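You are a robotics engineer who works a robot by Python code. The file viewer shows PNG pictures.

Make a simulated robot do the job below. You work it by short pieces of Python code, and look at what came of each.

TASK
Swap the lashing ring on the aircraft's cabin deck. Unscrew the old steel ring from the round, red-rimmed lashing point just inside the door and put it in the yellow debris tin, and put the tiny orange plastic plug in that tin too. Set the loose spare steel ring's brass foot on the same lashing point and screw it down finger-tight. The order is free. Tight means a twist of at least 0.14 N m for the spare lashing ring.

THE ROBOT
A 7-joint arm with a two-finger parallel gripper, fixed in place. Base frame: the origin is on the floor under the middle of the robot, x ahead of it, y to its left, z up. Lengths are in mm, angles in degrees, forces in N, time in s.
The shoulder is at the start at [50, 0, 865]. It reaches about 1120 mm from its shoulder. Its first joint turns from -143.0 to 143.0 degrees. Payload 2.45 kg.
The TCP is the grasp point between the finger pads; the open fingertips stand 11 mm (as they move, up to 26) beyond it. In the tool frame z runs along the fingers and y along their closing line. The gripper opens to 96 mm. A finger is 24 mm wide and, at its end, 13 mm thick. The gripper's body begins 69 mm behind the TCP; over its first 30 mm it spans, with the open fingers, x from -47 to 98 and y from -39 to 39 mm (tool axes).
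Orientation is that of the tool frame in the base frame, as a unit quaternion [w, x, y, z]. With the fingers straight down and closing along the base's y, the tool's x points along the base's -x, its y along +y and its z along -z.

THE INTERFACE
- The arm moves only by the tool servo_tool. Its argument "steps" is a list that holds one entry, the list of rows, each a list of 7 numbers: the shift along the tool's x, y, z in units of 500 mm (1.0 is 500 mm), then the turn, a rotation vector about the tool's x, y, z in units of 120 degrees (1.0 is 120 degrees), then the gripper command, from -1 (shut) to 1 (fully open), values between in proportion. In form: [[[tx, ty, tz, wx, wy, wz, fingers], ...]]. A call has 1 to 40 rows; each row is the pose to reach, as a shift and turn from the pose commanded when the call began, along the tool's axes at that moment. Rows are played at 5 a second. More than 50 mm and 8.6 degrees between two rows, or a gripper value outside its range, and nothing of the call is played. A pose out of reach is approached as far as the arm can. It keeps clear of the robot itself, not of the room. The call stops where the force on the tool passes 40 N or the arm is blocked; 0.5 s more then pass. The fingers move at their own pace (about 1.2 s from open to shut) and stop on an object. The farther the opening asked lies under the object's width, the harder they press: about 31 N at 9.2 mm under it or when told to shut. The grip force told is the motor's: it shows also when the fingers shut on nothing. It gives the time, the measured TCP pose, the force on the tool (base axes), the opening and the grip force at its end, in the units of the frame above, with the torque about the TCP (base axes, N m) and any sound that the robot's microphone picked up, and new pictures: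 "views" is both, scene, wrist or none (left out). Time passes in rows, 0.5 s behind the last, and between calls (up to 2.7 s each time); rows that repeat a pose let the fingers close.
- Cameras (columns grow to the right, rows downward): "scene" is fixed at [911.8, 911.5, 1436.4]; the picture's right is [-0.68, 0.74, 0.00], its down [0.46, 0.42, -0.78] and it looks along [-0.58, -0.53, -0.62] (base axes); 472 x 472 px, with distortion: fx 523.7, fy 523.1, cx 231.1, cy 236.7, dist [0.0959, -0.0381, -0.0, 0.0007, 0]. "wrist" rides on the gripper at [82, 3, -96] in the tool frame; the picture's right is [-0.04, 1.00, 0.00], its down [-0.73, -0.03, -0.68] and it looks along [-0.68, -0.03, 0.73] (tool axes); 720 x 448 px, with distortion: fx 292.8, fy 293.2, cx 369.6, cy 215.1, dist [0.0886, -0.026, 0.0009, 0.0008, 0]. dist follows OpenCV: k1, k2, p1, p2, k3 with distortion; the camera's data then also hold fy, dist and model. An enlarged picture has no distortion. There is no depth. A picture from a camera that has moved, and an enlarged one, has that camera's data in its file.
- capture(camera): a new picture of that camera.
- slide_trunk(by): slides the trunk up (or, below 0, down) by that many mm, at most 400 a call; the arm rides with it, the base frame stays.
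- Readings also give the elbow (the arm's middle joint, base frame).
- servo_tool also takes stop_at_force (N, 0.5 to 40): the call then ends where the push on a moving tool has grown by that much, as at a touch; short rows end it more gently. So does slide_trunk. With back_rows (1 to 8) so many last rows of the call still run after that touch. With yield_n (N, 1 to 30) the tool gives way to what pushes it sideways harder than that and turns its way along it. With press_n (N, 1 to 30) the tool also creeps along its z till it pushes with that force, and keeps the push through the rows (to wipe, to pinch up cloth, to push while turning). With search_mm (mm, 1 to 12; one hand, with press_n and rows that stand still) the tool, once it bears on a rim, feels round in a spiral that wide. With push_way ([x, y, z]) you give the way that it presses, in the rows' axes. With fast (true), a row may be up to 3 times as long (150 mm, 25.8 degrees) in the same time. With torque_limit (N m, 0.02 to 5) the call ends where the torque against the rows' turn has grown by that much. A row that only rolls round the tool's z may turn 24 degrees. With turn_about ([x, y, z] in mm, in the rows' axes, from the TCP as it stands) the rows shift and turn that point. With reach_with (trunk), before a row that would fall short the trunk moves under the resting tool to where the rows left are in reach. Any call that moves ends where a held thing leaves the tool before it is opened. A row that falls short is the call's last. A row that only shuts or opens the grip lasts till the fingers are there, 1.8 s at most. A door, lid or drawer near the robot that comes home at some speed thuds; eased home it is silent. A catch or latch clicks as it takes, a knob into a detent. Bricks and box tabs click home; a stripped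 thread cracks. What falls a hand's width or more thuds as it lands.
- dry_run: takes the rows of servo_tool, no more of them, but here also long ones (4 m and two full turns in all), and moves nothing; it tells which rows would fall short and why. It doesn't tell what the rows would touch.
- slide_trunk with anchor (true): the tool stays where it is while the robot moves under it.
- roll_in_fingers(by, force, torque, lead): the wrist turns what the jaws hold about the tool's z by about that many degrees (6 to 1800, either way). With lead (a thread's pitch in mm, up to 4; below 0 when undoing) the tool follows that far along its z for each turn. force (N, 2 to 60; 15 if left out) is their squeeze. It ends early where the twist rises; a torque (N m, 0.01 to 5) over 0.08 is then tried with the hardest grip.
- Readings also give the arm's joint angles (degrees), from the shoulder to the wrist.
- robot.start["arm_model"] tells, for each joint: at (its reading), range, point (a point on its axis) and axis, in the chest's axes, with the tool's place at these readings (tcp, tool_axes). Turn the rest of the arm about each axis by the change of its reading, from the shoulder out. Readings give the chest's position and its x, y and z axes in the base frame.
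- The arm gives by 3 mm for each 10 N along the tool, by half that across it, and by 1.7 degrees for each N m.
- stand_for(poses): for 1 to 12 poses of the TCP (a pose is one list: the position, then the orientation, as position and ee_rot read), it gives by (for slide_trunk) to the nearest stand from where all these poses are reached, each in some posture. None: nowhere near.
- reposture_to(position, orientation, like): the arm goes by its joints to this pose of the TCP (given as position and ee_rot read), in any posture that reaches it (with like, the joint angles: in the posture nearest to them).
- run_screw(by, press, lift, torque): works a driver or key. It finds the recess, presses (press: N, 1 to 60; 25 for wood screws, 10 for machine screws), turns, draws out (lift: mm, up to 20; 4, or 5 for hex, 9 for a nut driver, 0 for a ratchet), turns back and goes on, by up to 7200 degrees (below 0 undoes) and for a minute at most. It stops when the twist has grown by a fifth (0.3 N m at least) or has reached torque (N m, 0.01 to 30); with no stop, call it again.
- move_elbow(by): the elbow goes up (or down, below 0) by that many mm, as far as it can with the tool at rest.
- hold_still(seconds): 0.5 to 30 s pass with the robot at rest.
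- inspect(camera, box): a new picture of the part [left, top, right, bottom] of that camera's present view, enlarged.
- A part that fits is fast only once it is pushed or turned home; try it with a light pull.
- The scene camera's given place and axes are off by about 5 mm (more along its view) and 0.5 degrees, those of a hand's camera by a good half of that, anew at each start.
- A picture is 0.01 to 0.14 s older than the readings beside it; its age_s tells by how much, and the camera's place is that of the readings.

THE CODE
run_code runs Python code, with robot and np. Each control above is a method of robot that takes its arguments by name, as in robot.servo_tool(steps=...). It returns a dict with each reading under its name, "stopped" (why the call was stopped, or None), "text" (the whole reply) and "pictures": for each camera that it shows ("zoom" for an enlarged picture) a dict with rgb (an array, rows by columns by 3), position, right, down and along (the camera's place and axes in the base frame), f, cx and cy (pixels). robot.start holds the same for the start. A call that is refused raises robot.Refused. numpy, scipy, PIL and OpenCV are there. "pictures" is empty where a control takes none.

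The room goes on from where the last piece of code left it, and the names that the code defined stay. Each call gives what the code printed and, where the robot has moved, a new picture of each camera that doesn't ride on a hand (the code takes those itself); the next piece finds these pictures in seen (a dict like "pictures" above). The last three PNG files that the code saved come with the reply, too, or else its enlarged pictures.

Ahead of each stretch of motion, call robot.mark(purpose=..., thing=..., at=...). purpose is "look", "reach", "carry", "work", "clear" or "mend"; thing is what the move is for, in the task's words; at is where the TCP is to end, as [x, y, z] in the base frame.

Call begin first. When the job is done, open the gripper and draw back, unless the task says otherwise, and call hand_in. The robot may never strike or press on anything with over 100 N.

Request:
begin()

```text
The code runs in /workdir/runs/start0.
t: 0.0
position: [401.7, 54.0, 1046.2]
ee_rot: [0.001, 0.0, 1.0, 0.0]
ft_force: [0.3, 0.6, 0.0]
ft_torque: [-0.02, 0.01, 0.02]
gripper_width: 95.7
gripper_force: 0.0
joint angles: [-1.9, -0.5, -8.4, 27.4, 17.6, 24.3, -3.8]
elbow: [194.1, 69.5, 1406.2]
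trunk travel left (down, up): [-525.0, 115.0]
chest position: [-1.5, 0.9, 949.7]
chest axes: [[1.0, 0.0004, 0.0], [-0.0004, 1.0, -0.0001], [0.0, 0.0001, 1.0]]
at 0 s; pictures: scene
```

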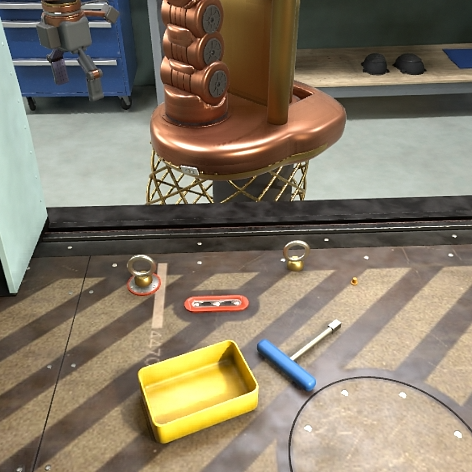

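```python
import pprint
s=robot.start
pprint.pprint({k:v for k,v in s.items() if k not in('pictures',)})
print({k:{a:b for a,b in v.items() if a!='rgb'} for k,v in s['pictures'].items()})
from PIL import Image
def save(p,name,scale=1):
    im=Image.fromarray(np.asarray(p['rgb']).astype('uint8'))
    if scale!=1: im=im.resize((int(im.width*scale),int(im.height*scale)),Image.LANCZOS)
    im.save(name)
w=robot.capture(camera='wrist')
print(w['text'])
W0=w['pictures']['wrist']
save(W0,'w0.png',2)
z1=robot.inspect(camera='scene',box=[105,235,185,315]); Z1=z1['pictures']['zoom']; save(Z1,'z1.png')
z2=robot.inspect(camera='scene',box=[270,225,370,305]); Z2=z2['pictures']['zoom']; save(Z2,'z2.png')
print({a:b for a,b in Z1.items() if a!='rgb'},Z1['rgb'].shape)
```

```text
{'arm_model': {'at': [-1.95, -0.55, -8.41, 27.37, 17.59, 24.33, -3.83],
               'axis': [[0.0, 0.0001, -1.0],
                        [-0.102, 2.9983, 0.0004],
                        [1.998, 0.068, 0.0573],
                        [-0.0971, 3.8279, -1.1567],
                        [0.9543, -0.064, -0.2919],
                        [0.2006, 2.9933, -0.0006],
                        [0.0005, -0.0002, -1.0]],
               'point': [[50.0, -0.1, -84.9],
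                         [48.0, -0.2, 139.4],
                         [43.7, 9.8, 278.0],
                         [194.8, 67.5, 456.2],
                         [261.3, 63.0, 435.8],
                         [401.2, 53.6, 308.3],
                         [401.2, 53.6, 248.3]],
               'range': [[-141.0, 141.0],
                         [-24.0, 37.0],
                         [-36.0, 36.0],
                         [-17.0, 37.0],
                         [-164.0, 164.0],
                         [-39.0, 39.0],
                         [-172.0, 172.0]],
               'slides': [False, False, False, False, False, False, False],
               'tcp': [401.3, 53.6, 96.7],
               'tool_axes': [[-1.0, 0.0, -0.0005],
                             [0.0, 1.0, -0.0002],
                             [0.0005, -0.0002, -1.0]]},
 'chest axes': [[1.0, 0.0004, 0.0],
                [-0.0004, 1.0, -0.0001],
                [0.0, 0.0001, 1.0]],
 'chest position': [-1.5, 0.9, 949.7],
 'ee_rot': [0.001, 0.0, 1.0, 0.0],
 'elbow': [194.1, 69.5, 1406.2],
 'ft_force': [0.3, 0.6, 0.0],
 'ft_torque': [-0.02, 0.01, 0.02],
 'gripper_force': 0.0,
 'gripper_width': 95.7,
 'joint angles': [-1.9, -0.5, -8.4, 27.4, 17.6, 24.3, -3.8],
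 'position': [401.7, 54.0, 1046.2],
 'stopped': None,
 't': 0.0,
 'text': 't: 0.0\n'
         'position: [401.7, 54.0, 1046.2]\n'
         'ee_rot: [0.001, 0.0, 1.0, 0.0]\n'
         'ft_force: [0.3, 0.6, 0.0]\n'
         'ft_torque: [-0.02, 0.01, 0.02]\n'
         'gripper_width: 95.7\n'
         'gripper_force: 0.0\n'
         'joint angles: [-1.9, -0.5, -8.4, 27.4, 17.6, 24.3, -3.8]\n'
         'elbow: [194.1, 69.5, 1406.2]\n'
         'trunk travel left (down, up): [-525.0, 115.0]\n'
         'chest position: [-1.5, 0.9, 949.7]\n'
         'chest axes: [[1.0, 0.0004, 0.0], [-0.0004, 1.0, -0.0001], [0.0, '
         '0.0001, 1.0]]',
 'trunk travel left (down, up)': [-525.0, 115.0]}
{'scene': {'position': array([ 911.8,  911.5, 1436.4]), 'right': array([-0.6759,  0.737 ,  0.    ]), 'down': array([ 0.4603,  0.4221, -0.781 ]), 'along': array([-0.5756, -0.5279, -0.6245]), 'f': 523.7, 'cx': 231.1, 'cy': 236.7, 'fy': 523.1, 'dist': array([ 0.0959, -0.0381, -0.    ,  0.0007,  0.    ]), 'model': 'radial', 'age_s': 0.072}, 'wrist': {'position': array([ 319.3,   58. , 1142.9]), 'right': array([ 0.0404,  0.9992, -0.0017]), 'down': array([ 0.7333, -0.0285,  0.6792]), 'along': array([ 0.6787, -0.0287, -0.7339]), 'f': 292.8, 'cx': 369.6, 'cy': 215.1, 'fy': 293.2, 'dist': array([ 0.0886, -0.026 ,  0.0009,  0.0008,  0.    ]), 'model': 'radial', 'age_s': 0.069}}
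taken
{'position': array([ 911.8,  911.5, 1436.4]), 'right': array([-0.6759,  0.737 ,  0.    ]), 'down': array([ 0.4603,  0.4221, -0.781 ]), 'along': array([-0.5756, -0.5279, -0.6245]), 'f': 3095.5, 'cx': 742.7, 'cy': 9.9, 'age_s': 0.072} (472, 472, 3)
at 0 s; pictures: w0.png, z1.png, z2.png
```

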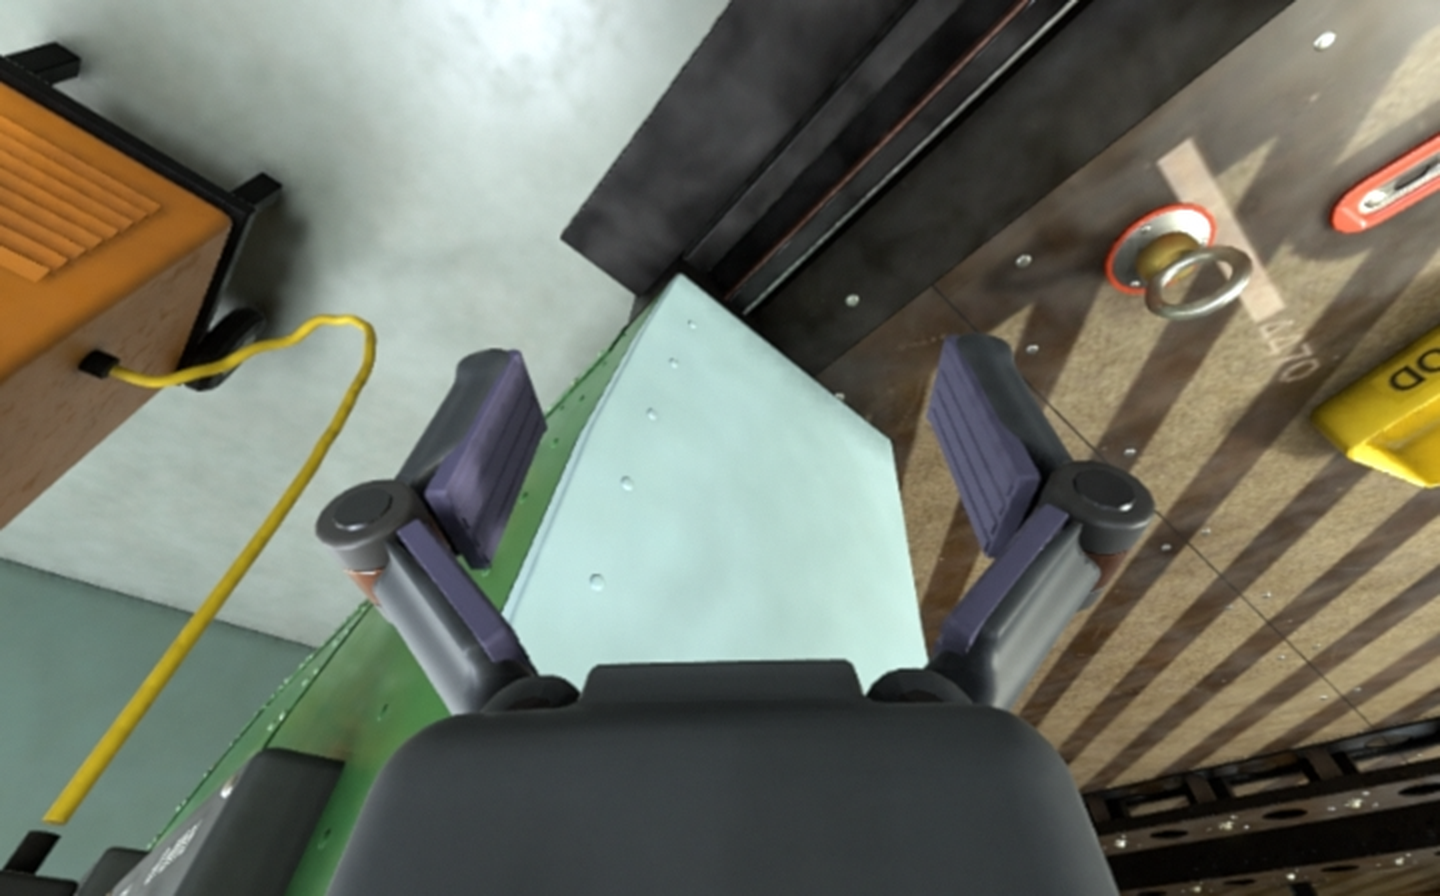

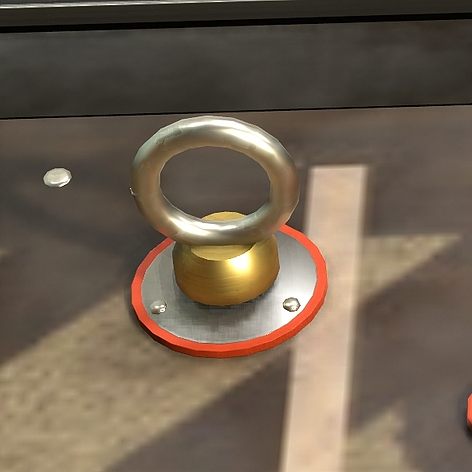

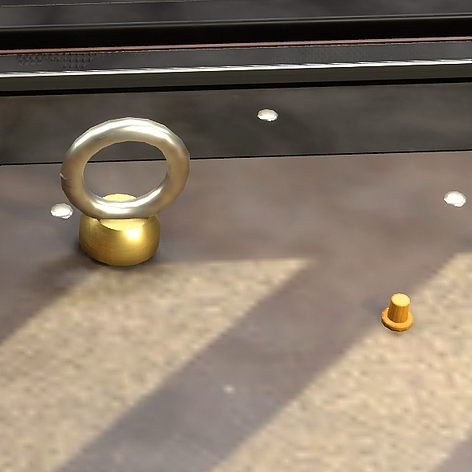

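```python
import cv2
from scipy.spatial.transform import Rotation as Rot
S0=s['pictures']['scene']
def ray(p,u,v):
    f=p['f']; fy=p.get('fy',f)
    if 'dist' in p and p['dist'] is not None:
        K=np.array([[f,0,p['cx']],[0,fy,p['cy']],[0,0,1.]])
        x,y=cv2.undistortPoints(np.array([[[u,v]]],float),K,np.array(p['dist'],float))[0,0]
    else: x,y=(u-p['cx'])/f,(v-p['cy'])/fy
    d=x*np.array(p['right'])+y*np.array(p['down'])+np.array(p['along'])
    return np.array(p['position'],float),d/np.linalg.norm(d)
def proj(p,X):
    X=np.atleast_2d(X)-np.array(p['position']); c=np.stack([X@p['right'],X@p['down'],X@p['along']],1)
    f=p['f']; fy=p.get('fy',f)
    K=np.array([[f,0,p['cx']],[0,fy,p['cy']],[0,0,1.]])
    d=np.array(p['dist'],float) if 'dist' in p and p['dist'] is not None else np.zeros(5)
    return cv2.projectPoints(c,np.zeros(3),np.zeros(3),K,d)[0][:,0]
def onz(p,u,v,z):
    o,d=ray(p,u,v); return o+d*(z-o[2])/d[2]
def tri(*obs):
    A=np.zeros((3,3));b=np.zeros(3);rs=[]
    for p,u,v in obs:
        o,d=ray(p,u,v);M=np.eye(3)-np.outer(d,d);A+=M;b+=M@o;rs.append((o,M))
    X=np.linalg.solve(A,b)
    return X,[float(np.linalg.norm(M@(X-o))) for o,M in rs]
z3=robot.inspect(camera='wrist',box=[540,85,660,175]); Z3=z3['pictures']['zoom']; save(Z3,'z3.png')
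print(Z3['rgb'].shape,{a:b for a,b in Z3.items() if a!='rgb'})
z4=robot.inspect(camera='scene',box=[125,320,275,470]); Z4=z4['pictures']['zoom']; save(Z4,'z4.png')
save(S0,'s0.png',2.5)
```

```text
(450, 720, 3) {'position': array([ 319.3,   58. , 1142.9]), 'right': array([ 0.0404,  0.9992, -0.0017]), 'down': array([ 0.7333, -0.0285,  0.6792]), 'along': array([ 0.6787, -0.0287, -0.7339]), 'f': 1508.9, 'cx': -768.6, 'cy': 645.7, 'age_s': 0.069}
at 0 s; pictures: z3.png, z4.png, s0.png
```

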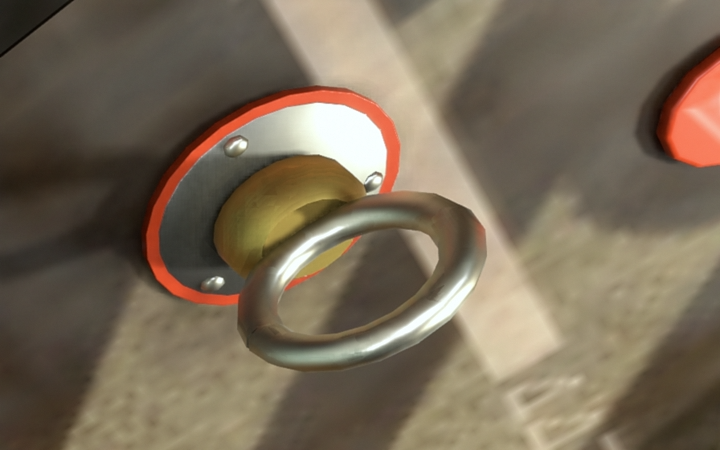

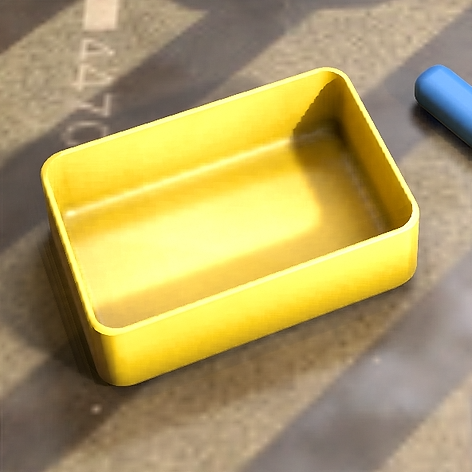

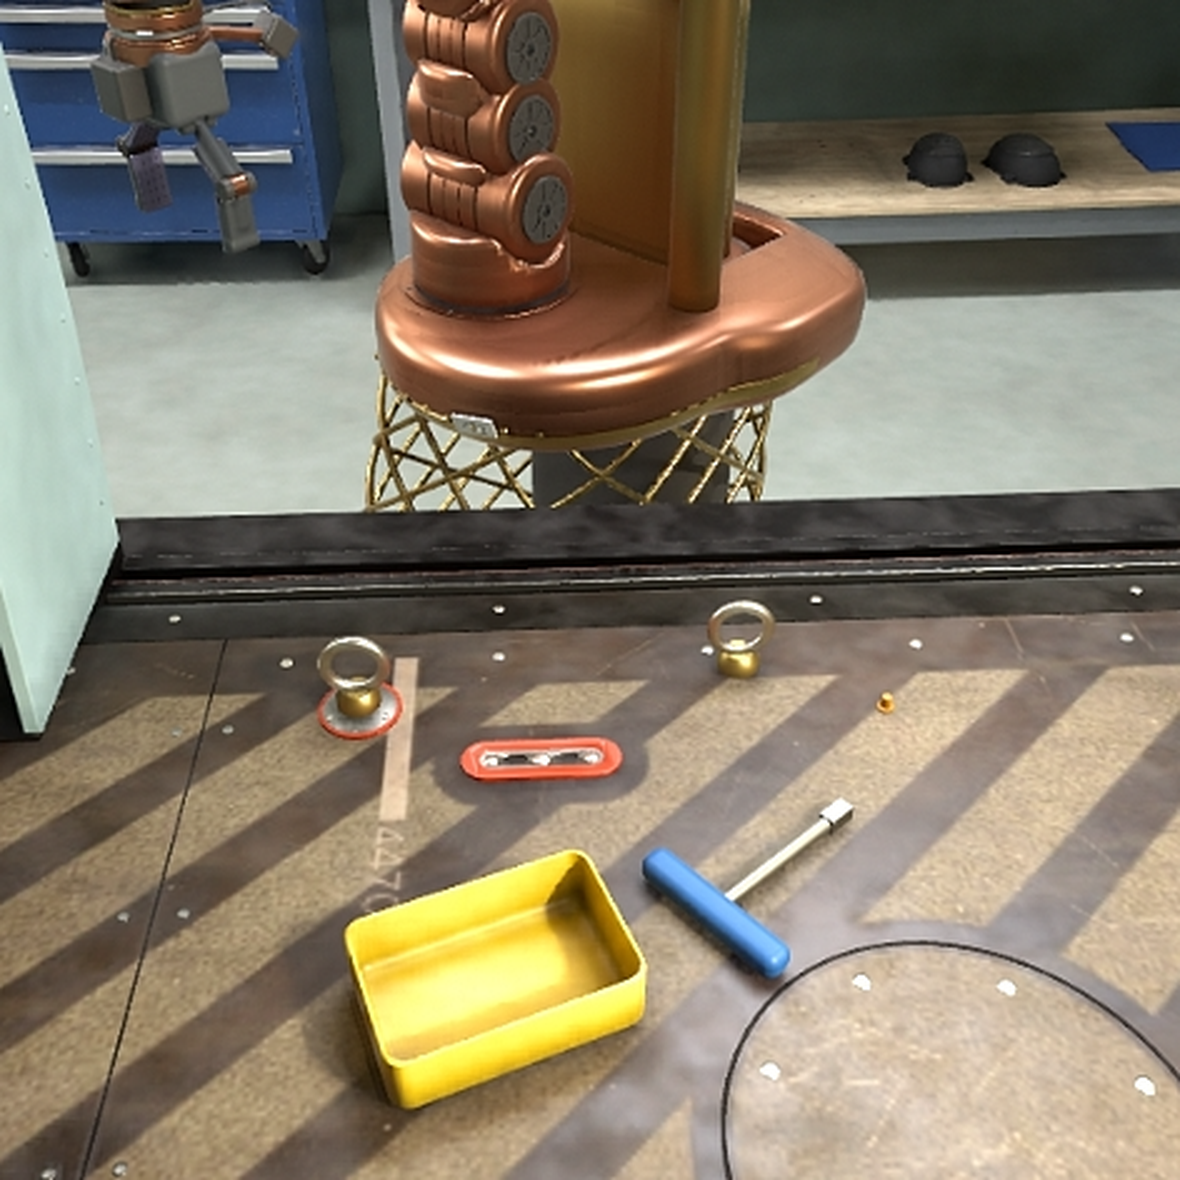

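```python
# plate screws: Z1: (158,307),(291,304); Z3: (235,146),(373,182),(212,284)
for a in [(158,307),(291,304)]:
    for b in [(235,146),(373,182),(212,284)]:
        print(a,b,tri((Z1,*a),(Z3,*b)))
print('ring ctr',tri((Z1,216,181),(Z3,361,282)))
print('plate ctr',tri((Z1,229,284),(Z3,272,196)))
# rivets
for n,a,b in [('r1',(287/2.5,663/2.5),(1023/2,261/2)),('r2',(498/2.5,657/2.5),(1325/2,41/2)),('r3',(175/2.5,619/2.5),(852/2,300/2))]:
    print(n,tri((S0,a[0]-.3,a[1]-.3),(W0,b[0]-.25,b[1]-.25)))
```

```text
(158, 307) (235, 146) (array([512.69260942, 310.56205071, 759.10703124]), [9.998768706941874, 9.998768706941943])
(158, 307) (373, 182) (array([519.16021676, 332.27881825, 779.81824091]), [16.32023787984744, 16.320237879847433])
(158, 307) (212, 284) (array([532.94471009, 316.90751099, 775.26704783]), [3.6067017581414134, 3.6067017581414382])
(291, 304) (235, 146) (array([497.8061094 , 324.86335511, 755.05804863]), [10.439460584386891, 10.439460584387009])
(291, 304) (373, 182) (array([504.87411496, 346.49381268, 775.51274147]), [3.428607346344982, 3.428607346345155])
(291, 304) (212, 284) (array([518.37958531, 330.71514906, 772.67295821]), [23.65865646225537, 23.658656462255497])
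ring ctr (array([510.11574863, 324.06485289, 815.92553142]), [3.364140712781171, 3.364140712781264])
plate ctr (array([509.67828451, 323.61453245, 772.81618657]), [2.7577142829517753, 2.757714282951824])
r1 (array([513.4759392 , 240.98263543, 770.54413535]), [3.380802503948469, 3.3808025039486282])
r2 (array([400.95269933, 355.92148979, 770.61796618]), [2.665596588491245, 2.665596588491296])
r3 (array([538.22648971, 130.93414487, 768.23693976]), [3.357293665910068, 3.3572936659099435])
at 0 s; pictures: none, as the robot has not moved
```

```python
zd=770.0
print('jamb',[onz(W0,u/2,v/2,zd).round() for u,v in [(678,275),(890,440)]],[onz(S0,u/2.5,v/2.5,zd).round() for u,v in [(120,560),(35,738)]])
print('plug',onz(Z2,397,320,zd+1).round(1),'spare foot',onz(Z2,119,243,zd+6).round(1))
for zt in (810,815,820):
    print(zt,'tin rim',[onz(Z4,u,v,zt).round() for u,v in [(36,157),(338,62),(426,218),(98,337)]])
print('tin bottom',[onz(Z4,u,v,zd).round() for u,v in [(112,390),(420,280)]])
from scipy.optimize import least_squares
def torus_dist(p,u,v,C,ang,R):
    o,d=ray(p,u,v)
    t=np.linspace(0,2*np.pi,1440,endpoint=False)
    e=np.array([np.cos(ang),np.sin(ang),0])
    P=C+R*(np.outer(np.cos(t),e)+np.outer(np.sin(t),[0,0,1]))-o
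    return np.sqrt(np.min(np.sum(P*P,1)-(P@d)**2))
ptsZ1=[(131,185),(141,150),(170,125),(210,117),(250,126),(283,150),(300,188),(290,220),(160,187),(170,160),(210,147),(250,159),(270,190),(255,213),(215,223),(180,213),(150,222),(215,246)]
ptsZ3=[(238,318),(247,348),(300,370),(370,364),(440,329),(478,280),(487,240),(470,207),(420,192),(360,198),(278,310),(290,330),(330,335),(390,316),(430,280),(438,248),(420,231),(380,229),(250,275)]
def fit(p,pts,C0,a0,zfix,R=None):
    def res(x):
        return [torus_dist(p,u,v,np.array([x[0],x[1],zfix]),x[2],x[3])-x[4] for u,v in pts]
    r=least_squares(res,[C0[0],C0[1],a0,21,4.3],x_scale=[1,1,.05,1,1],diff_step=1e-4)
    return r.x[:2].round(1),np.degrees(r.x[2]).round(1),r.x[3:].round(2),np.std(r.fun).round(2)
print(fit(Z1,ptsZ1,[510,324],np.radians(133),816))
print(fit(Z3,ptsZ3,[510,324],np.radians(133),816))
ptsZ2=[(61,175),(72,143),(100,123),(130,118),(165,127),(185,147),(190,168),(180,196),(84,178),(97,153),(130,141),(158,150),(167,168),(155,190),(120,201),(95,195),(75,205)]
print(fit(Z2,ptsZ2,[320,490],np.radians(133),813))
```

```text
jamb [array([516.,   7., 770.]), array([681., 175., 770.])] [array([524.,  39., 770.]), array([678., 178., 770.])]
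plug [246.5 605.3 771. ] spare foot [288.  502.6 776. ]
810 tin rim [array([653., 488., 810.]), array([517., 553., 810.]), array([557., 642., 810.]), array([695., 579., 810.])]
815 tin rim [array([655., 492., 815.]), array([521., 556., 815.]), array([560., 644., 815.]), array([696., 581., 815.])]
820 tin rim [array([657., 495., 820.]), array([524., 558., 820.]), array([563., 646., 820.]), array([698., 584., 820.])]
tin bottom [array([693., 581., 770.]), array([562., 644., 770.])]
(array([508.8, 327.3]), np.float64(133.8), array([20.79,  4.17]), np.float64(0.37))
(array([512.7, 320.8]), np.float64(135.3), array([20.98,  4.28]), np.float64(0.21))
(array([683.4, 735.1]), np.float64(205.3), array([307.91,   3.46]), np.float64(2.2))
at 0 s; pictures: none, as the robot has not moved
```

```python
def fitR(p,pts,C0,a0,zfix):
    def res(x):
        return [torus_dist(p,u,v,np.array([x[0],x[1],zfix]),x[2],21.0)-4.2 for u,v in pts]
    r=least_squares(res,[C0[0],C0[1],a0],x_scale=[1,1,.05],diff_step=1e-4)
    return r.x[:2].round(1),np.degrees(r.x[2]).round(1),np.std(r.fun).round(2)
c=onz(Z2,125,169,813); print(c, fitR(Z2,ptsZ2,c,np.radians(133),813))
F0L=robot.inspect(camera='wrist',box=[190,165,310,295])['pictures']['zoom']; save(F0L,'f0l.png')
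F0R=robot.inspect(camera='wrist',box=[435,160,555,290])['pictures']['zoom']; save(F0R,'f0r.png')
print(F0L['rgb'].shape,F0L['f'],F0L['cx'],F0L['cy'],F0R['f'],F0R['cx'],F0R['cy'])
```

```text
[287.07362052 501.30377885 813.        ] (array([288.1, 502.2]), np.float64(133.5), np.float64(0.37))
(450, 720, 3) 1023.3 768.7 174.0 1024.0 -67.5 191.1
at 0 s; pictures: f0l.png, f0r.png
```

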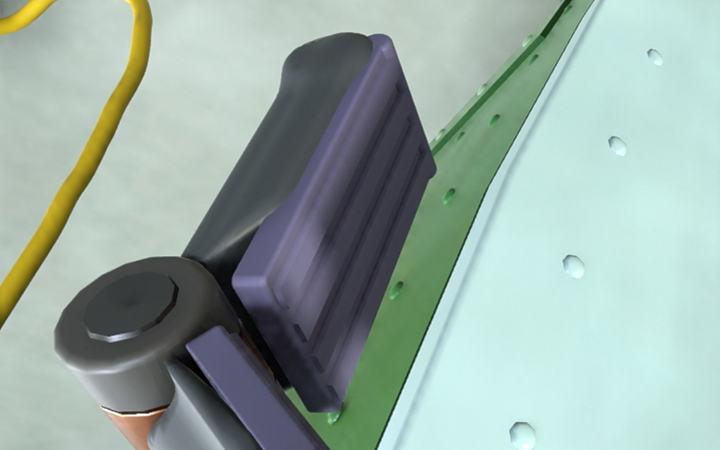

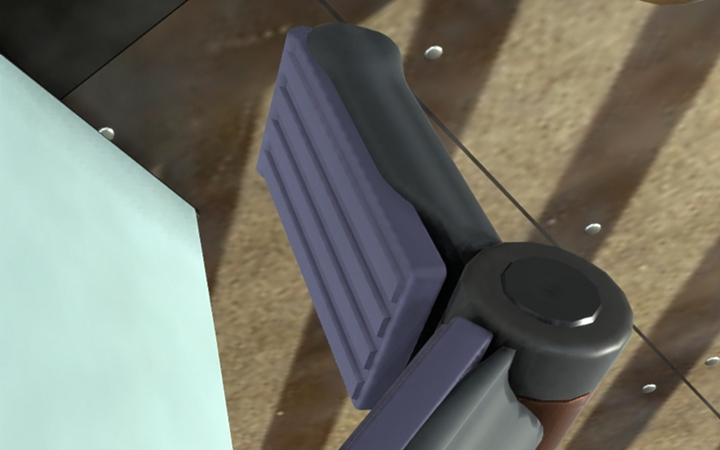

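```python
def q2R(q): return Rot.from_quat([q[1],q[2],q[3],q[0]])
def R2q(R):
    x,y,z,w=R.as_quat(); return [w,x,y,z]
def totool(r,X): return q2R(r['ee_rot']).inv().apply(np.array(X)-np.array(r['position']))
def on_tool_y(p,r,u,v,y):
    o,d=ray(p,u,v); o=totool(r,o); d=q2R(r['ee_rot']).inv().apply(d)
    return o+d*(y-o[1])/d[1]
for n,a,b in [('tip near',(389,34),(291,26)),('tip far',(438,172),(256,171)),('base near',(265,283),(415,275)),('base far',(338,414),(358,411))]:
    print(n,on_tool_y(F0L,s,*a,-47.85).round(1),on_tool_y(F0R,s,*b,47.85).round(1))
print(totool(s,W0['position']))
def Rdown(ay):
    a=np.radians(ay); y=np.array([np.cos(a),np.sin(a),0]); z=np.array([0,0,-1.]); x=np.cross(y,z)
    return Rot.from_matrix(np.stack([x,y,z],1))
def yaw_of(r):
    y=q2R(r['ee_rot']).apply([0,1,0]); return np.degrees(np.arctan2(y[1],y[0]))
def G(w): return float(np.clip(w/48.-1,-1,1))
CMD={'p':np.array(s['position']),'ay':90.0,'w':96.0}
def mkrows(ps,ays,ws):
    R0=Rdown(CMD['ay']); rows=[]
    for p,a,w_ in zip(ps,ays,ws):
        t=R0.inv().apply(np.array(p)-CMD['p'])/500
        rows.append([*map(float,t),0.,0.,float(-(a-CMD['ay'])/120),G(w_)])
    return rows
def plan(way,ay=None,w=None,vmax=42.,amax=7.5,nmin=2,wspan=(0,1),aspan=(0,1),blend=25):
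    # smooth path through way points with eased speed
    ay=CMD['ay'] if ay is None else ay; w=CMD['w'] if w is None else w
    P=[CMD['p']]+[np.array(x,float) for x in way]
    pts=[P[0]]
    for i in range(1,len(P)-1):
        a,b,c=P[i-1],P[i],P[i+1]
        l1=min(blend,np.linalg.norm(b-a)*.5); l2=min(blend,np.linalg.norm(c-b)*.5)
        A=b-(b-a)/np.linalg.norm(b-a)*l1; C=b+(c-b)/np.linalg.norm(c-b)*l2
        for t in np.linspace(0,1,12): pts.append((1-t)**2*A+2*t*(1-t)*b+t*t*C)
    pts.append(P[-1]); pts=np.array(pts)
    sl=np.r_[0,np.cumsum(np.linalg.norm(np.diff(pts,axis=0),axis=1))]; L=sl[-1]
    def ease(t,k=.3):
        v=1/(1-k)
        return np.where(t<k,v*t*t/(2*k),np.where(t>1-k,1-v*(1-t)**2/(2*k),v*(t-k/2)))
    for n in range(nmin,41):
        t=np.arange(0,n+1)/n; e=ease(t)
        ps=np.stack([np.interp(e*L,sl,pts[:,k]) for k in range(3)],1) if L>0 else np.tile(P[0],(n+1,1))
        ea=ease(np.clip((t-aspan[0])/(aspan[1]-aspan[0]),0,1))
        ays=CMD['ay']+(ay-CMD['ay'])*ea
        if np.linalg.norm(np.diff(ps,axis=0),axis=1).max()<=vmax and np.abs(np.diff(ays)).max()<=amax: break
    ew=np.clip((t-wspan[0])/(wspan[1]-wspan[0]),0,1)
    ws=CMD['w']+(w-CMD['w'])*ew
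    return ps[1:],ays[1:],ws[1:]
LOG=[]
def show(r):
    print('t',r['t'],'pos',r['position'],'yaw %.1f'%yaw_of(r),'tilt',q2R(r['ee_rot']).apply([0,0,1]).round(3),'F',r['ft_force'],'T',r['ft_torque'],'w',r['gripper_width'],r['gripper_force'],'J',r['joint angles'],'stopped',r['stopped'])
    extra=[l for l in r['text'].split('\n') if not l.startswith(('t:','position','ee_rot','ft_','gripper_','joint angles','elbow','trunk travel','chest'))]
    if extra: print('   ',extra)
def run(pl,**kw):
    ps,ays,ws=pl
    r=robot.servo_tool(steps=[mkrows(ps,ays,ws)],**kw)
    CMD['w']=float(ws[-1])
    if r['stopped'] or any(k in kw for k in('press_n','yield_n')):
        CMD['p']=np.array(r['position']); d=(yaw_of(r)-ays[-1]+180)%360-180; CMD['ay']=float(ays[-1]+d)
    else:
        CMD['p']=np.array(ps[-1]); CMD['ay']=float(ays[-1])
    LOG.append(r); show(r); return r
def dry(pl): print(robot.dry_run(steps=[mkrows(*pl)])['text'])
pl=plan([[500,300,945],[511.5,323,888]],ay=44.5,w=48,blend=60)
print(len(pl[0])); print(pl[0].round()); dry(pl)
```

```text
tip near [  8.6 -47.8  11.6] [ 5.1 47.8 16.9]
tip far [-15.5 -47.8  11.7] [-20.8  47.8  17.4]
base near [  9.4 -47.8 -31.3] [  6.8  47.8 -29. ]
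base far [-12.5 -47.8 -31.4] [-16.   47.8 -28.8]
[ 82.20643539   4.         -96.86460644]
12
[[ 404.   59. 1044.]
 [ 410.   74. 1038.]
 [ 419.   98. 1028.]
 [ 433.  132. 1014.]
 [ 447.  167. 1000.]
 [ 461.  202.  985.]
 [ 475.  238.  971.]
 [ 489.  272.  955.]
 [ 501.  301.  932.]
 [ 507.  315.  909.]
 [ 510.  321.  893.]
 [ 512.  323.  888.]]
every row is in reach
at 0 s; pictures: scene
```

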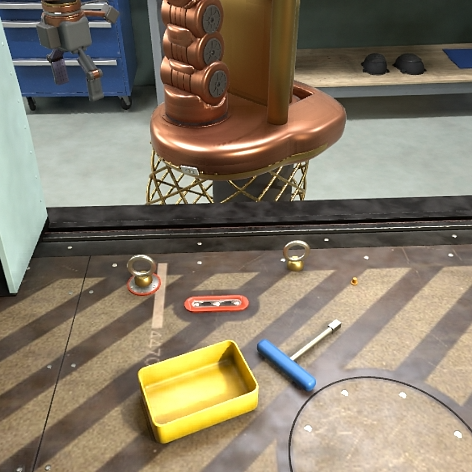

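```python
robot.mark(purpose='reach',thing='old steel ring',at=[511.5,323,888])
r1=run(pl,views='wrist')
W1=r1['pictures']['wrist']; save(W1,'w1.png',2)
def zoom(cam,box,name):
    p=robot.inspect(camera=cam,box=[int(b) for b in box])['pictures']['zoom']; save(p,name); return p
print(proj(W1,[[511.5,323,816],[511.5,323,773]]))
A1=zoom('wrist',[270,80,470,250],'a1.png')
```

```text
t 2.9 pos [510.0, 321.8, 888.5] yaw 44.7 tilt [-0.002  0.001 -1.   ] F [0.2, 0.2, 0.2] T [0.06, -0.03, -0.03] w 48.1 0.0 J [-6.9, 11.7, -24.1, 17.1, 40.4, 23.5, 69.0] stopped None
    ["joints allow a turn about the tool's z of: [100.0, -250.0]"]
[[373.03805443 126.08355883]
 [372.73283894  98.0208869 ]]
at 3 s; pictures: scene, w1.png, a1.png
```

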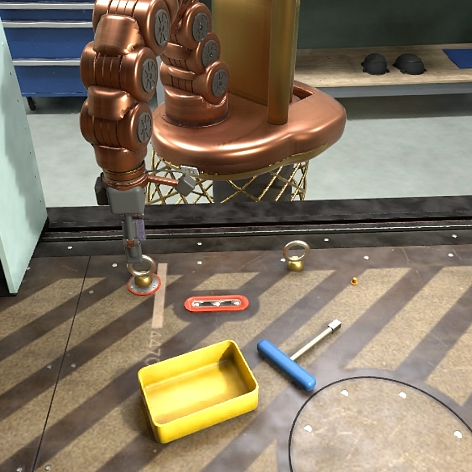

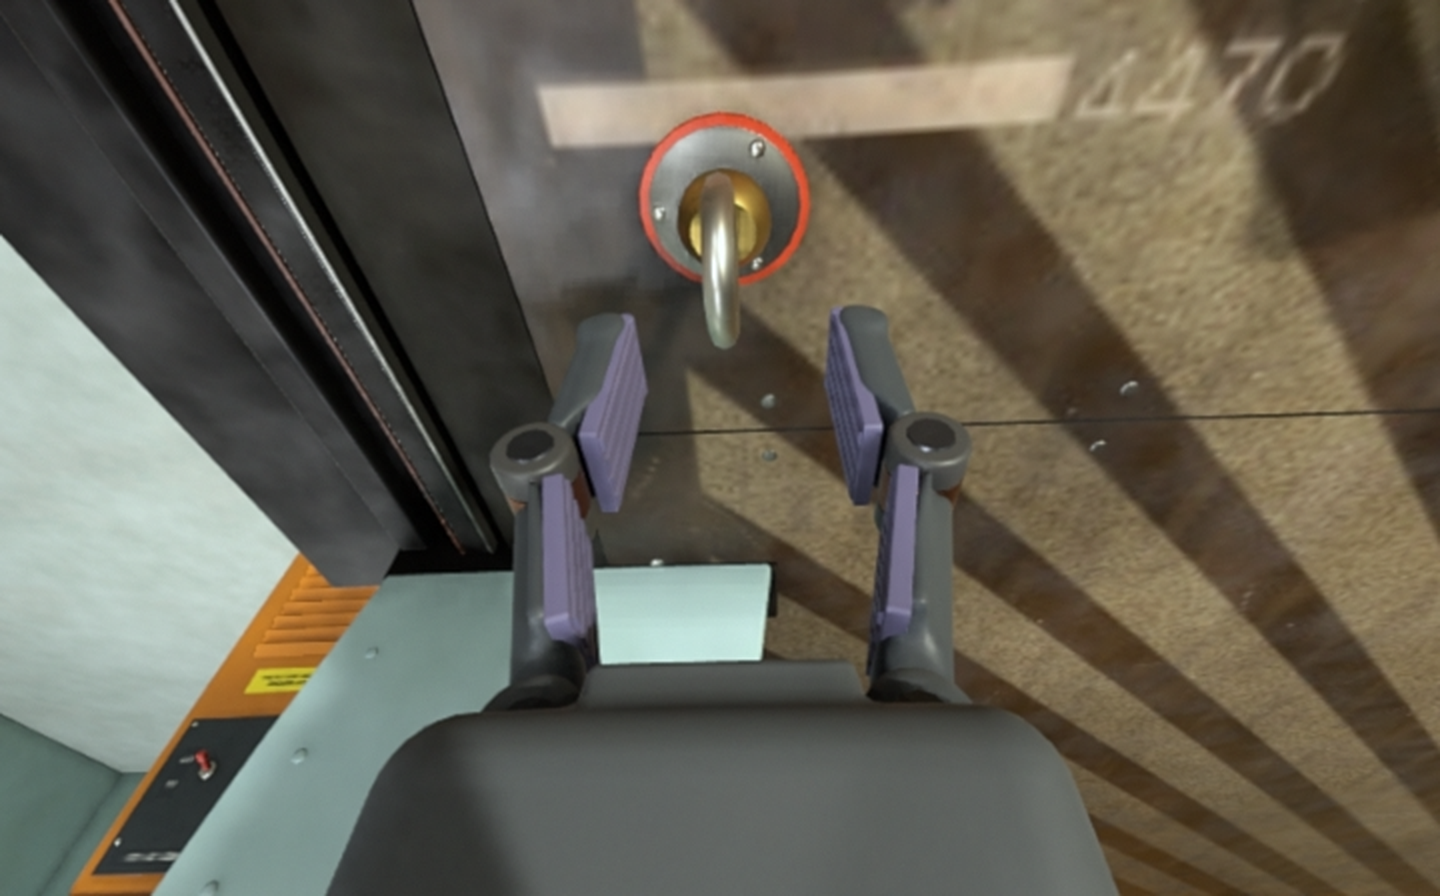

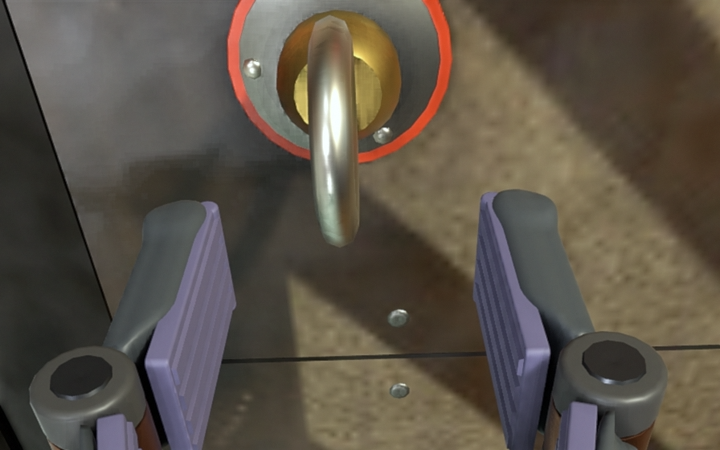

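```python
B1=zoom('scene',[98,218,178,298],'b1.png')
A2=zoom('wrist',[302,45,422,180],'a2.png')
A3=zoom('wrist',[280,145,450,265],'a3.png')
rr=robot.capture(camera='wrist'); print(rr['text'], rr['pictures']['wrist']['position'],W1['position'],A2['position'],A3['position'])
```

```text
taken [454.8 382.7 984.9] [454.8 382.7 984.9] [454.8 382.7 984.9] [454.8 382.7 984.9]
at 3 s; pictures: b1.png, a2.png, a3.png
```

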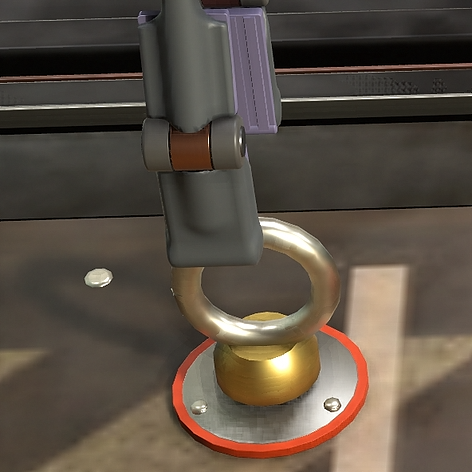

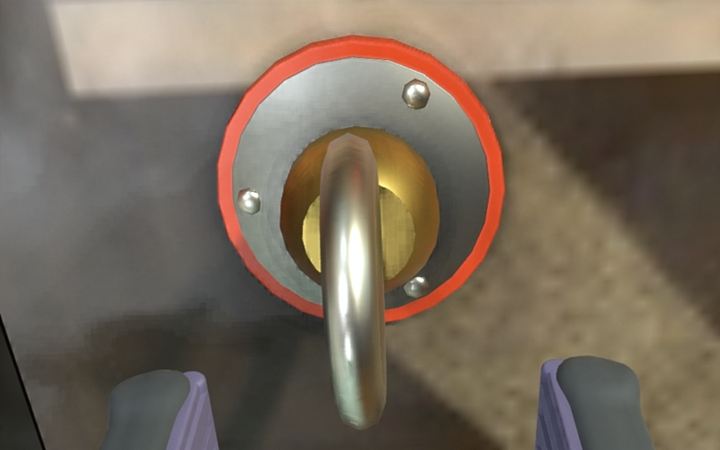

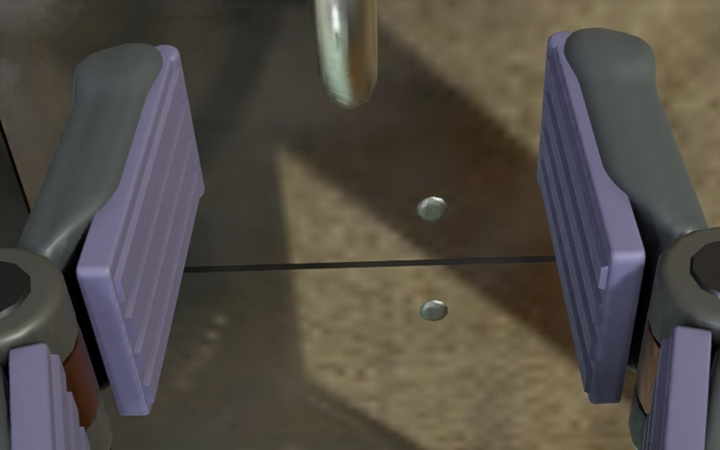

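```python
print(totool(r1,W1['position']), q2R(r1['ee_rot']).inv().apply(np.stack([W1['right'],W1['down'],W1['along']])).round(4))
print(q2R(s['ee_rot']).inv().apply(np.stack([W0['right'],W0['down'],W0['along']])).round(4))
def blob(p,u,v,rad=4):
    g=np.asarray(p['rgb']).astype(float).min(2); u0,v0=int(round(u)),int(round(v))
    sub=g[v0-rad:v0+rad+1,u0-rad:u0+rad+1]; bg=np.median(np.r_[sub[0],sub[-1],sub[:,0],sub[:,-1]])
    w_=np.clip(sub-bg-.25*(sub.max()-bg),0,None); yy,xx=np.mgrid[v0-rad:v0+rad+1,u0-rad:u0+rad+1]
    return float((w_*xx).sum()/w_.sum()),float((w_*yy).sum()/w_.sum())
for n,(u,v) in dict(a=(768,401),b=(769,454),c=(1129,387),d=(1097,445),e=(656,563)).items():
    X=onz(W1,u/2,v/2,771); print(n,X.round(),(proj(W0,X)*2).round(),(proj(S0,X)*2.5).round())
```

```text
[ 82.29184376   3.5496643  -96.25103809] [[-0.0402  0.9992  0.0021]
 [-0.7324 -0.0281 -0.6802]
 [-0.6797 -0.0288  0.7329]]
[[-0.0404  0.9992  0.0018]
 [-0.7347 -0.0285 -0.6777]
 [-0.6772 -0.0287  0.7353]]
a [585. 259. 771.] [[1023.  346.]] [[216. 723.]]
b [610. 234. 771.] [[980. 374.]] [[165. 724.]]
c [699. 375. 771.] [[1125.  450.]] [[171. 907.]]
d [724. 348. 771.] [[1082.  471.]] [[111. 908.]]
e [626. 118. 771.] [[828. 394.]] [[ 58. 662.]]
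at 3 s; pictures: none, as the robot has not moved
```

```python
def camM(p): return np.stack([p['right'],p['down'],p['along']],1).astype(float)
def orth(M):
    U,_,Vt=np.linalg.svd(M); return U@Vt
HE=[]
def addHE(r,p): HE.append((totool(r,p['position']),q2R(r['ee_rot']).inv().as_matrix()@camM(p)))
addHE(s,W0); addHE(r1,W1)
def HEm(): return np.mean([h[0] for h in HE],0),orth(np.mean([h[1] for h in HE],0))
def toolpose(p):
    t,M=HEm(); Rt=orth(camM(p))@M.T; return np.array(p['position'])-Rt@t,Rt
def isscene(p): return abs(p['position'][2]-1436.4)<.2 and abs(p['position'][0]-911.8)<.2
CAL={'w':np.zeros(6),'s':np.zeros(6)}
def corr(p,cal=None):
    cal=cal or CAL; c=cal['s'] if isscene(p) else cal['w']
    M=orth(camM(p)); q=dict(p); q['position']=np.array(p['position'])+M@c[:3]
    M2=M@Rot.from_rotvec(np.radians(c[3:])).as_matrix(); q['right'],q['down'],q['along']=M2.T
    return q
def b0(p,u,v,sc,rad=4): return (p,*blob(p,u/sc,v/sc,rad),0.4)
PTS={
 'sA':[(Z1,158,307,1.5),(B1,199,408,1.5),(Z3,212,284,1.5),(A2,416,287,1.5)],
 'sB':[(Z1,291,304,1.5),(B1,332,404,1.5),(Z3,373,182,1.5),(A2,416,94,1.5)],
 'sC':[(Z3,235,146,1.5),(A2,248,201,1.5)],
 'r1':[(Z1,57,177,1.5),(B1,98,277,1.5),b0(W0,1023,261,2)],
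 'r2':[b0(S0,498,657,2.5),b0(W0,1325,41,2)],
 'r3':[b0(S0,175,619,2.5),b0(W0,852,300,2)],
 'a':[(A3,431,208,1.5),b0(W0,1032,349,2),b0(S0,227,730,2.5,3)],
 'b':[(A3,433,310,1.5),b0(S0,177,733,2.5,3)],
 'c':[b0(W1,1129,387,2),b0(W0,1130,451,2),b0(S0,184,913,2.5)],
 'd':[b0(W1,1097,445,2),b0(S0,123,916,2.5)],
}
# pad corners: (picture, opening, key, [(sx,sy,end,u,v)])
PADS=[(F0L,95.7,'o',[(1,-1,0,389,34),(-1,-1,0,438,172),(1,-1,1,265,283),(-1,-1,1,338,414)]),
      (F0R,95.7,'o',[(1,1,0,291,26),(-1,1,0,256,171),(1,1,1,415,275),(-1,1,1,358,411)]),
      (A3,48.1,'h',[(1,-1,0,177,46),(-1,-1,0,205,190),(1,-1,1,110,272),(-1,-1,1,150,414),(1,1,0,548,33),(-1,1,0,537,181),(1,1,1,611,258),(-1,1,1,589,403)])]
ptsB1=[(171,285),(185,320),(215,340),(300,340),(330,315),(341,281),(330,245),(295,222),(202,285),(215,305),(255,319),(290,309),(309,283),(298,262),(275,250)]
ptsA2=[(321,200),(324,290),(330,370),(379,200),(384,290),(386,370),(361,430)]
RING=[(Z1,ptsZ1),(Z3,ptsZ3),(B1,ptsB1),(A2,ptsA2)]
def ba():
    names=list(PTS); X0=[tri(*[(o[0],o[1],o[2]) for o in PTS[n]])[0] for n in names]
    keys=sorted({k for _,_,k,_ in PADS})
    x0=np.r_[CAL['w'],CAL['s'],511,321,816,np.radians(134.5),21,4.2,11.5,42,0,[20.]*len(keys),np.ravel(X0)]
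    nk=len(keys)
    def res(x):
        cal={'w':x[:6],'s':x[6:12]}; out=[*(x[:3]/3),*(x[3:6]/.3),*(x[6:9]/6),*(x[9:12]/.5)]
        X=x[21+nk:].reshape(-1,3)
        for n,P in zip(names,X):
            for p,u,v,sg in PTS[n]: out+=list((proj(corr(p,cal),P)[0]-[u,v])/sg)
        for p,wd,k,cs in PADS:
            t,Rt=toolpose(p); zt=x[21+keys.index(k)]; q=corr(p,cal)
            for sx,sy,e,u,v in cs:
                P=t+Rt@np.array([sx*x[18],sy*(wd/2+x[20]),zt-e*x[19]]); out+=list((proj(q,P)[0]-[u,v])/3.)
        out.append((x[21+keys.index('o')]-11)/1.); out.append(x[20]/.7)
        for p,pts in RING:
            q=corr(p,cal); out+=[(torus_dist(q,u,v,x[12:15],x[15],x[16])-x[17])/.5 for u,v in pts]
        return np.array(out)
    r=least_squares(res,x0,loss='soft_l1',x_scale='jac',diff_step=None)
    x=r.x; sd=np.sqrt(np.diag(np.linalg.inv(r.jac.T@r.jac)))
    print('w',x[:6].round(2),sd[:6].round(2));print('s',x[6:12].round(2))
    print('ring',x[12:15].round(1),sd[12:15].round(2),np.degrees(x[15]).round(1),x[16:18].round(2))
    print('pad',x[18:21].round(1),dict(zip(keys,x[21:21+nk].round(1))),'rms',np.sqrt(np.mean(r.fun**2)).round(2),np.abs(r.fun).max().round(1))
    X=dict(zip(names,x[21+nk:].reshape(-1,3))); print({k:v.round(1).tolist() for k,v in X.items()})
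    print('screws mean',((X['sA']+X['sB']+X['sC'])/3).round(1))
    CAL['w']=x[:6].copy(); CAL['s']=x[6:12].copy(); return x,X
xx,XX=ba()
print(toolpose(W1))
t,Rt=toolpose(W1)
print('finger in B1',proj(corr(B1),[t+Rt@np.array(v) for v in [(12,30,24),(-12,30,24),(0,37,24),(0,45,-25)]]).round())
```

```text
w [ 0.34 -1.65 -4.64  0.04  0.3   0.06] [0.37 0.8  1.87 0.15 0.13 0.12]
s [-7.25 -1.51  8.    0.55  0.18 -0.62]
ring [505.6 320.9 822.5] [0.6  0.78 1.62] 135.5 [20.59  4.28]
pad [11.6 42.4  0.5] {'h': np.float64(24.6), 'o': np.float64(11.0)} rms 0.98 3.3
{'sA': [527.6, 314.4, 783.3], 'sB': [499.6, 343.4, 784.1], 'sC': [488.9, 304.7, 783.2], 'r1': [508.1, 239.4, 778.0], 'r2': [395.5, 351.2, 780.6], 'r3': [533.4, 130.8, 775.5], 'a': [580.2, 266.8, 778.2], 'b': [606.2, 241.3, 777.4], 'c': [692.0, 379.7, 776.9], 'd': [717.4, 354.0, 777.3]}
screws mean [505.4 320.8 783.5]
(array([509.91871323, 321.54857014, 888.33389084]), array([[-7.03679555e-01,  7.10517037e-01, -7.89601193e-04],
       [ 7.10517461e-01,  7.03679334e-01, -5.76946172e-04],
       [ 1.45695957e-04, -9.67010660e-04, -9.99999522e-01]]))
finger in B1 [[264. 251.]
 [178. 252.]
 [218. 268.]
 [196. 149.]]
at 3 s; pictures: none, as the robot has not moved
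```

```python
FING=[(B1,W1,48.1,'h',215,264)]   # middle of the near finger's outer tip edge in scene zoom
LEVEL=['r1','r2','a','b','c','d']
def ba():
    names=list(PTS); X0=[tri(*[(o[0],o[1],o[2]) for o in PTS[n]])[0] for n in names]
    keys=sorted({k for _,_,k,_ in PADS})
    x0=np.r_[CAL['w'],CAL['s'],508,321,818,np.radians(134.5),21,4.2,11.5,42,0,[20.]*len(keys),np.ravel(X0)]
    nk=len(keys)
    def res(x):
        cal={'w':x[:6],'s':x[6:12]}; out=[*(x[:3]/2),*(x[3:6]/.25),*(x[6:9]/[4,4,7]),*(x[9:12]/.4)]
        X=x[21+nk:].reshape(-1,3)
        for n,P in zip(names,X):
            for p,u,v,sg in PTS[n]: out+=list((proj(corr(p,cal),P)[0]-[u,v])/sg)
        zs=np.array([X[names.index(n)][2] for n in LEVEL]); out+=list((zs-zs.mean())/.3)
        for p,wd,k,cs in PADS:
            t,Rt=toolpose(p); zt=x[21+keys.index(k)]; q=corr(p,cal)
            for sx,sy,e,u,v in cs:
                P=t+Rt@np.array([sx*x[18],sy*(wd/2+x[20]),zt-e*x[19]]); out+=list((proj(q,P)[0]-[u,v])/3.)
        for p,pw,wd,k,u,v in FING:
            t,Rt=toolpose(pw); P=t+Rt@np.array([0,wd/2+11,x[21+keys.index(k)]-1]); out+=list((proj(corr(p,cal),P)[0]-[u,v])/[1.5,5])
        out.append((x[21+keys.index('o')]-11)/1.); out.append(x[20]/.7)
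        for p,pts in RING:
            q=corr(p,cal); out+=[(torus_dist(q,u,v,x[12:15],x[15],x[16])-x[17])/.5 for u,v in pts]
        return np.array(out)
    r=least_squares(res,x0,loss='soft_l1',x_scale='jac')
    x=r.x; sd=np.sqrt(np.diag(np.linalg.inv(r.jac.T@r.jac)))
    print('w',x[:6].round(2),sd[:6].round(2));print('s',x[6:12].round(2))
    print('ring',x[12:15].round(1),sd[12:15].round(2),np.degrees(x[15]).round(1),x[16:18].round(2))
    print('pad',x[18:21].round(1),dict(zip(keys,x[21:21+nk].round(1))),'rms',np.sqrt(np.mean(r.fun**2)).round(2),np.abs(r.fun).max().round(1))
    X=dict(zip(names,x[21+nk:].reshape(-1,3))); print({k:v.round(1).tolist() for k,v in X.items()})
    print('screws mean',((X['sA']+X['sB']+X['sC'])/3).round(1))
    CAL['w']=x[:6].copy(); CAL['s']=x[6:12].copy(); return x,X,r
xx,XX,rr=ba()
print(rr.fun[:75].round(1))
print('foot top',tri((corr(B1),266,335),(corr(A2),358,234)))
```

```text
w [ 0.16 -2.   -5.15 -0.08  0.39  0.02] [0.36 0.8  1.47 0.13 0.12 0.11]
s [-2.45 -2.52 12.44  0.45 -0.11 -0.33]
ring [505.2 321.3 823.1] [0.37 0.49 1.36] 135.5 [20.54  4.28]
pad [11.7 42.5  0.7] {'h': np.float64(24.8), 'o': np.float64(11.1)} rms 1.02 3.3
{'sA': [527.4, 314.8, 784.1], 'sB': [499.4, 343.7, 784.7], 'sC': [488.8, 305.0, 783.9], 'r1': [508.0, 239.8, 778.9], 'r2': [395.5, 352.7, 779.1], 'r3': [533.2, 131.1, 776.5], 'a': [580.0, 267.2, 779.0], 'b': [605.7, 242.2, 778.9], 'c': [690.9, 380.1, 778.7], 'd': [716.1, 354.6, 778.9]}
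screws mean [505.2 321.1 784.2]
[ 0.1 -1.  -2.6 -0.3  1.5  0.1 -0.6 -0.6  1.8  1.1 -0.3 -0.8 -0.8  0.1
 -0.7 -0.4  0.3 -0.7  0.2 -0.3 -0.3 -0.  -0.3  0.1  0.2  0.  -0.2 -0.3
  0.  -0.1  0.   0.1  0.4 -0.2  0.5 -0.  -0.4  1.3  2.   1.8 -0.6 -0.2
  0.6  0.1 -0.2  0.3 -0.4 -0.3 -0.3  1.9  0.6  0.6  0.1 -0.2 -0.2 -0.5
  0.1  0.7  0.4  0.2  0.5 -0.3 -0.2  0.9  2.   1.  -0.2  0.7  0.2 -0.1
 -0.7  0.  -2.1  0.4 -2.8]
foot top (array([504.57061807, 321.80100739, 802.71892188]), [0.167072881718228, 0.16707288171832324])
at 3 s; pictures: none, as the robot has not moved
```

```python
robot.mark(purpose='reach',thing='old steel ring',at=[505.4,321.4,839])
r2=run(plan([[505.8,321.6,870],[505.6,321.6,839]],ay=45.5,w=26,vmax=16,wspan=(.2,1)),views='wrist')
W2=r2['pictures']['wrist']; addHE(r2,W2)
B2=zoom('scene',[102,222,182,302],'b2.png')
A4=zoom('wrist',[290,110,450,260],'a4.png')
print(toolpose(W2))
```

```text
t 4.2 pos [505.1, 322.6, 840.2] yaw 45.6 tilt [-0.005 -0.002 -1.   ] F [-1.1, -1.0, -0.1] T [0.04, 0.0, 0.03] w 26.3 0.1 J [-9.1, 12.8, -24.4, 18.6, 41.7, 21.0, 66.6] stopped None
    ["joints allow a turn about the tool's z of: [100.0, -250.0]"]
(array([505.02776255, 321.39383293, 839.68680991]), array([[-0.71515403,  0.69895128, -0.00467122],
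       [ 0.69896215,  0.71515781, -0.00110012],
       [ 0.00257173, -0.00405176, -0.99998848]]))
at 4 s; pictures: scene, b2.png, a4.png
```

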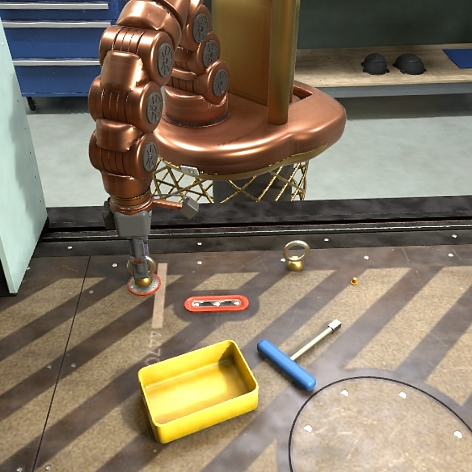

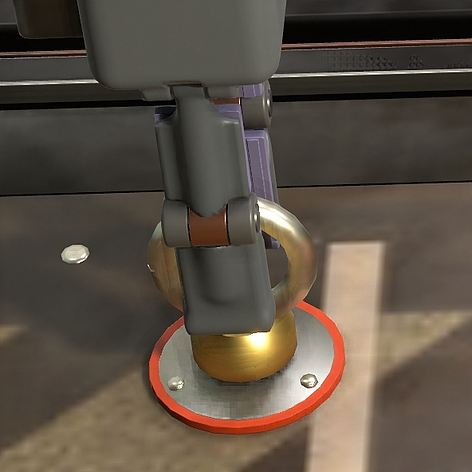

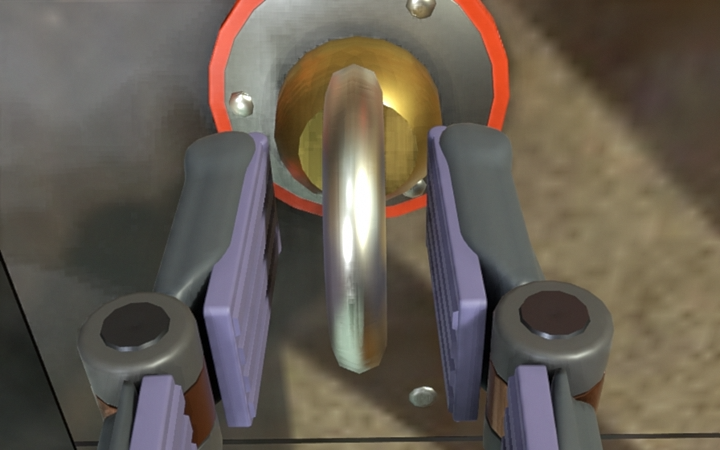

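```python
PTS['sA']+= [(B2,176,384,1.5)]; PTS['sB']+=[(B2,309,381,1.5),(A4,421,5,3)]; PTS['sC']+=[(A4,241,103,1.5)]; PTS['a']+=[(A4,422,396,1.5)]; PTS['r1']+=[(B2,75,254,1.5)]
PADS.append((A4,26.3,'q',[(1,-1,0,269,134),(1,-1,1,230,306),(-1,-1,1,251,426),(1,1,0,429,128),(1,1,1,459,299),(-1,1,1,453,421)]))
FING.append((B2,W2,26.3,'q',229,332))
RING.append((A4,[(324,110),(323,220),(328,310),(383,110),(386,220),(386,310),(358,373),(353,65)]))
xx,XX,rr=ba()
t,Rt=toolpose(W2); print('ring in tool',Rt.T@(xx[12:15]-t))
print(proj(corr(B2),[t+Rt@np.array([0,24.2,25])]))
```

```text
w [ 0.85 -2.02 -6.42 -0.03  0.29  0.15] [0.28 0.77 1.22 0.12 0.09 0.1 ]
s [-3.11 -1.74  9.62  0.45 -0.   -0.22]
ring [505.4 322.3 823.1] [0.28 0.38 1.24] 135.0 [20.6   4.29]
pad [11.7 42.6  1. ] {'h': np.float64(24.9), 'o': np.float64(11.1), 'q': np.float64(27.0)} rms 1.05 3.4
{'sA': [527.4, 315.6, 783.9], 'sB': [499.6, 344.7, 784.6], 'sC': [488.9, 306.2, 783.5], 'r1': [508.0, 240.6, 778.8], 'r2': [395.4, 354.1, 779.1], 'r3': [532.8, 131.5, 776.5], 'a': [580.2, 267.9, 778.9], 'b': [605.8, 242.5, 778.9], 'c': [691.6, 380.7, 778.7], 'd': [716.9, 355.0, 778.9]}
screws mean [505.3 322.2 784. ]
ring in tool [ 0.35713743  0.95091089 16.57743495]
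[[227.91946369 334.96006262]]
at 4 s; pictures: none, as the robot has not moved
```

```python
robot.mark(purpose='reach',thing='old steel ring',at=[505.8,322,839])
p=np.array([505.8,322.0,839.])
r3=run(([p,p,p],[45.3]*3,[0,0,0]),views='wrist')
W3=r3['pictures']['wrist']; addHE(r3,W3); print(toolpose(W3))
A5=zoom('wrist',[290,110,450,260],'a5.png')
```

```text
t 4.9 pos [505.8, 321.7, 839.0] yaw 45.1 tilt [-0.004  0.002 -1.   ] F [-1.5, 1.5, 0.5] T [-0.05, -0.02, 0.0] w 8.2 15.9 J [-9.1, 12.8, -24.4, 18.6, 41.8, 20.9, 67.0] stopped None
    ['mean force: [-1.21, 0.53, 0.08]', "joints allow a turn about the tool's z of: [100.0, -250.0]"]
(array([506.00550498, 322.00335991, 839.62852157]), array([[-0.70764209,  0.7065679 , -0.00211623],
       [ 0.70655953,  0.70764448,  0.00359407],
       [ 0.00403699,  0.00104807, -0.9999913 ]]))
at 5 s; pictures: scene, a5.png
```

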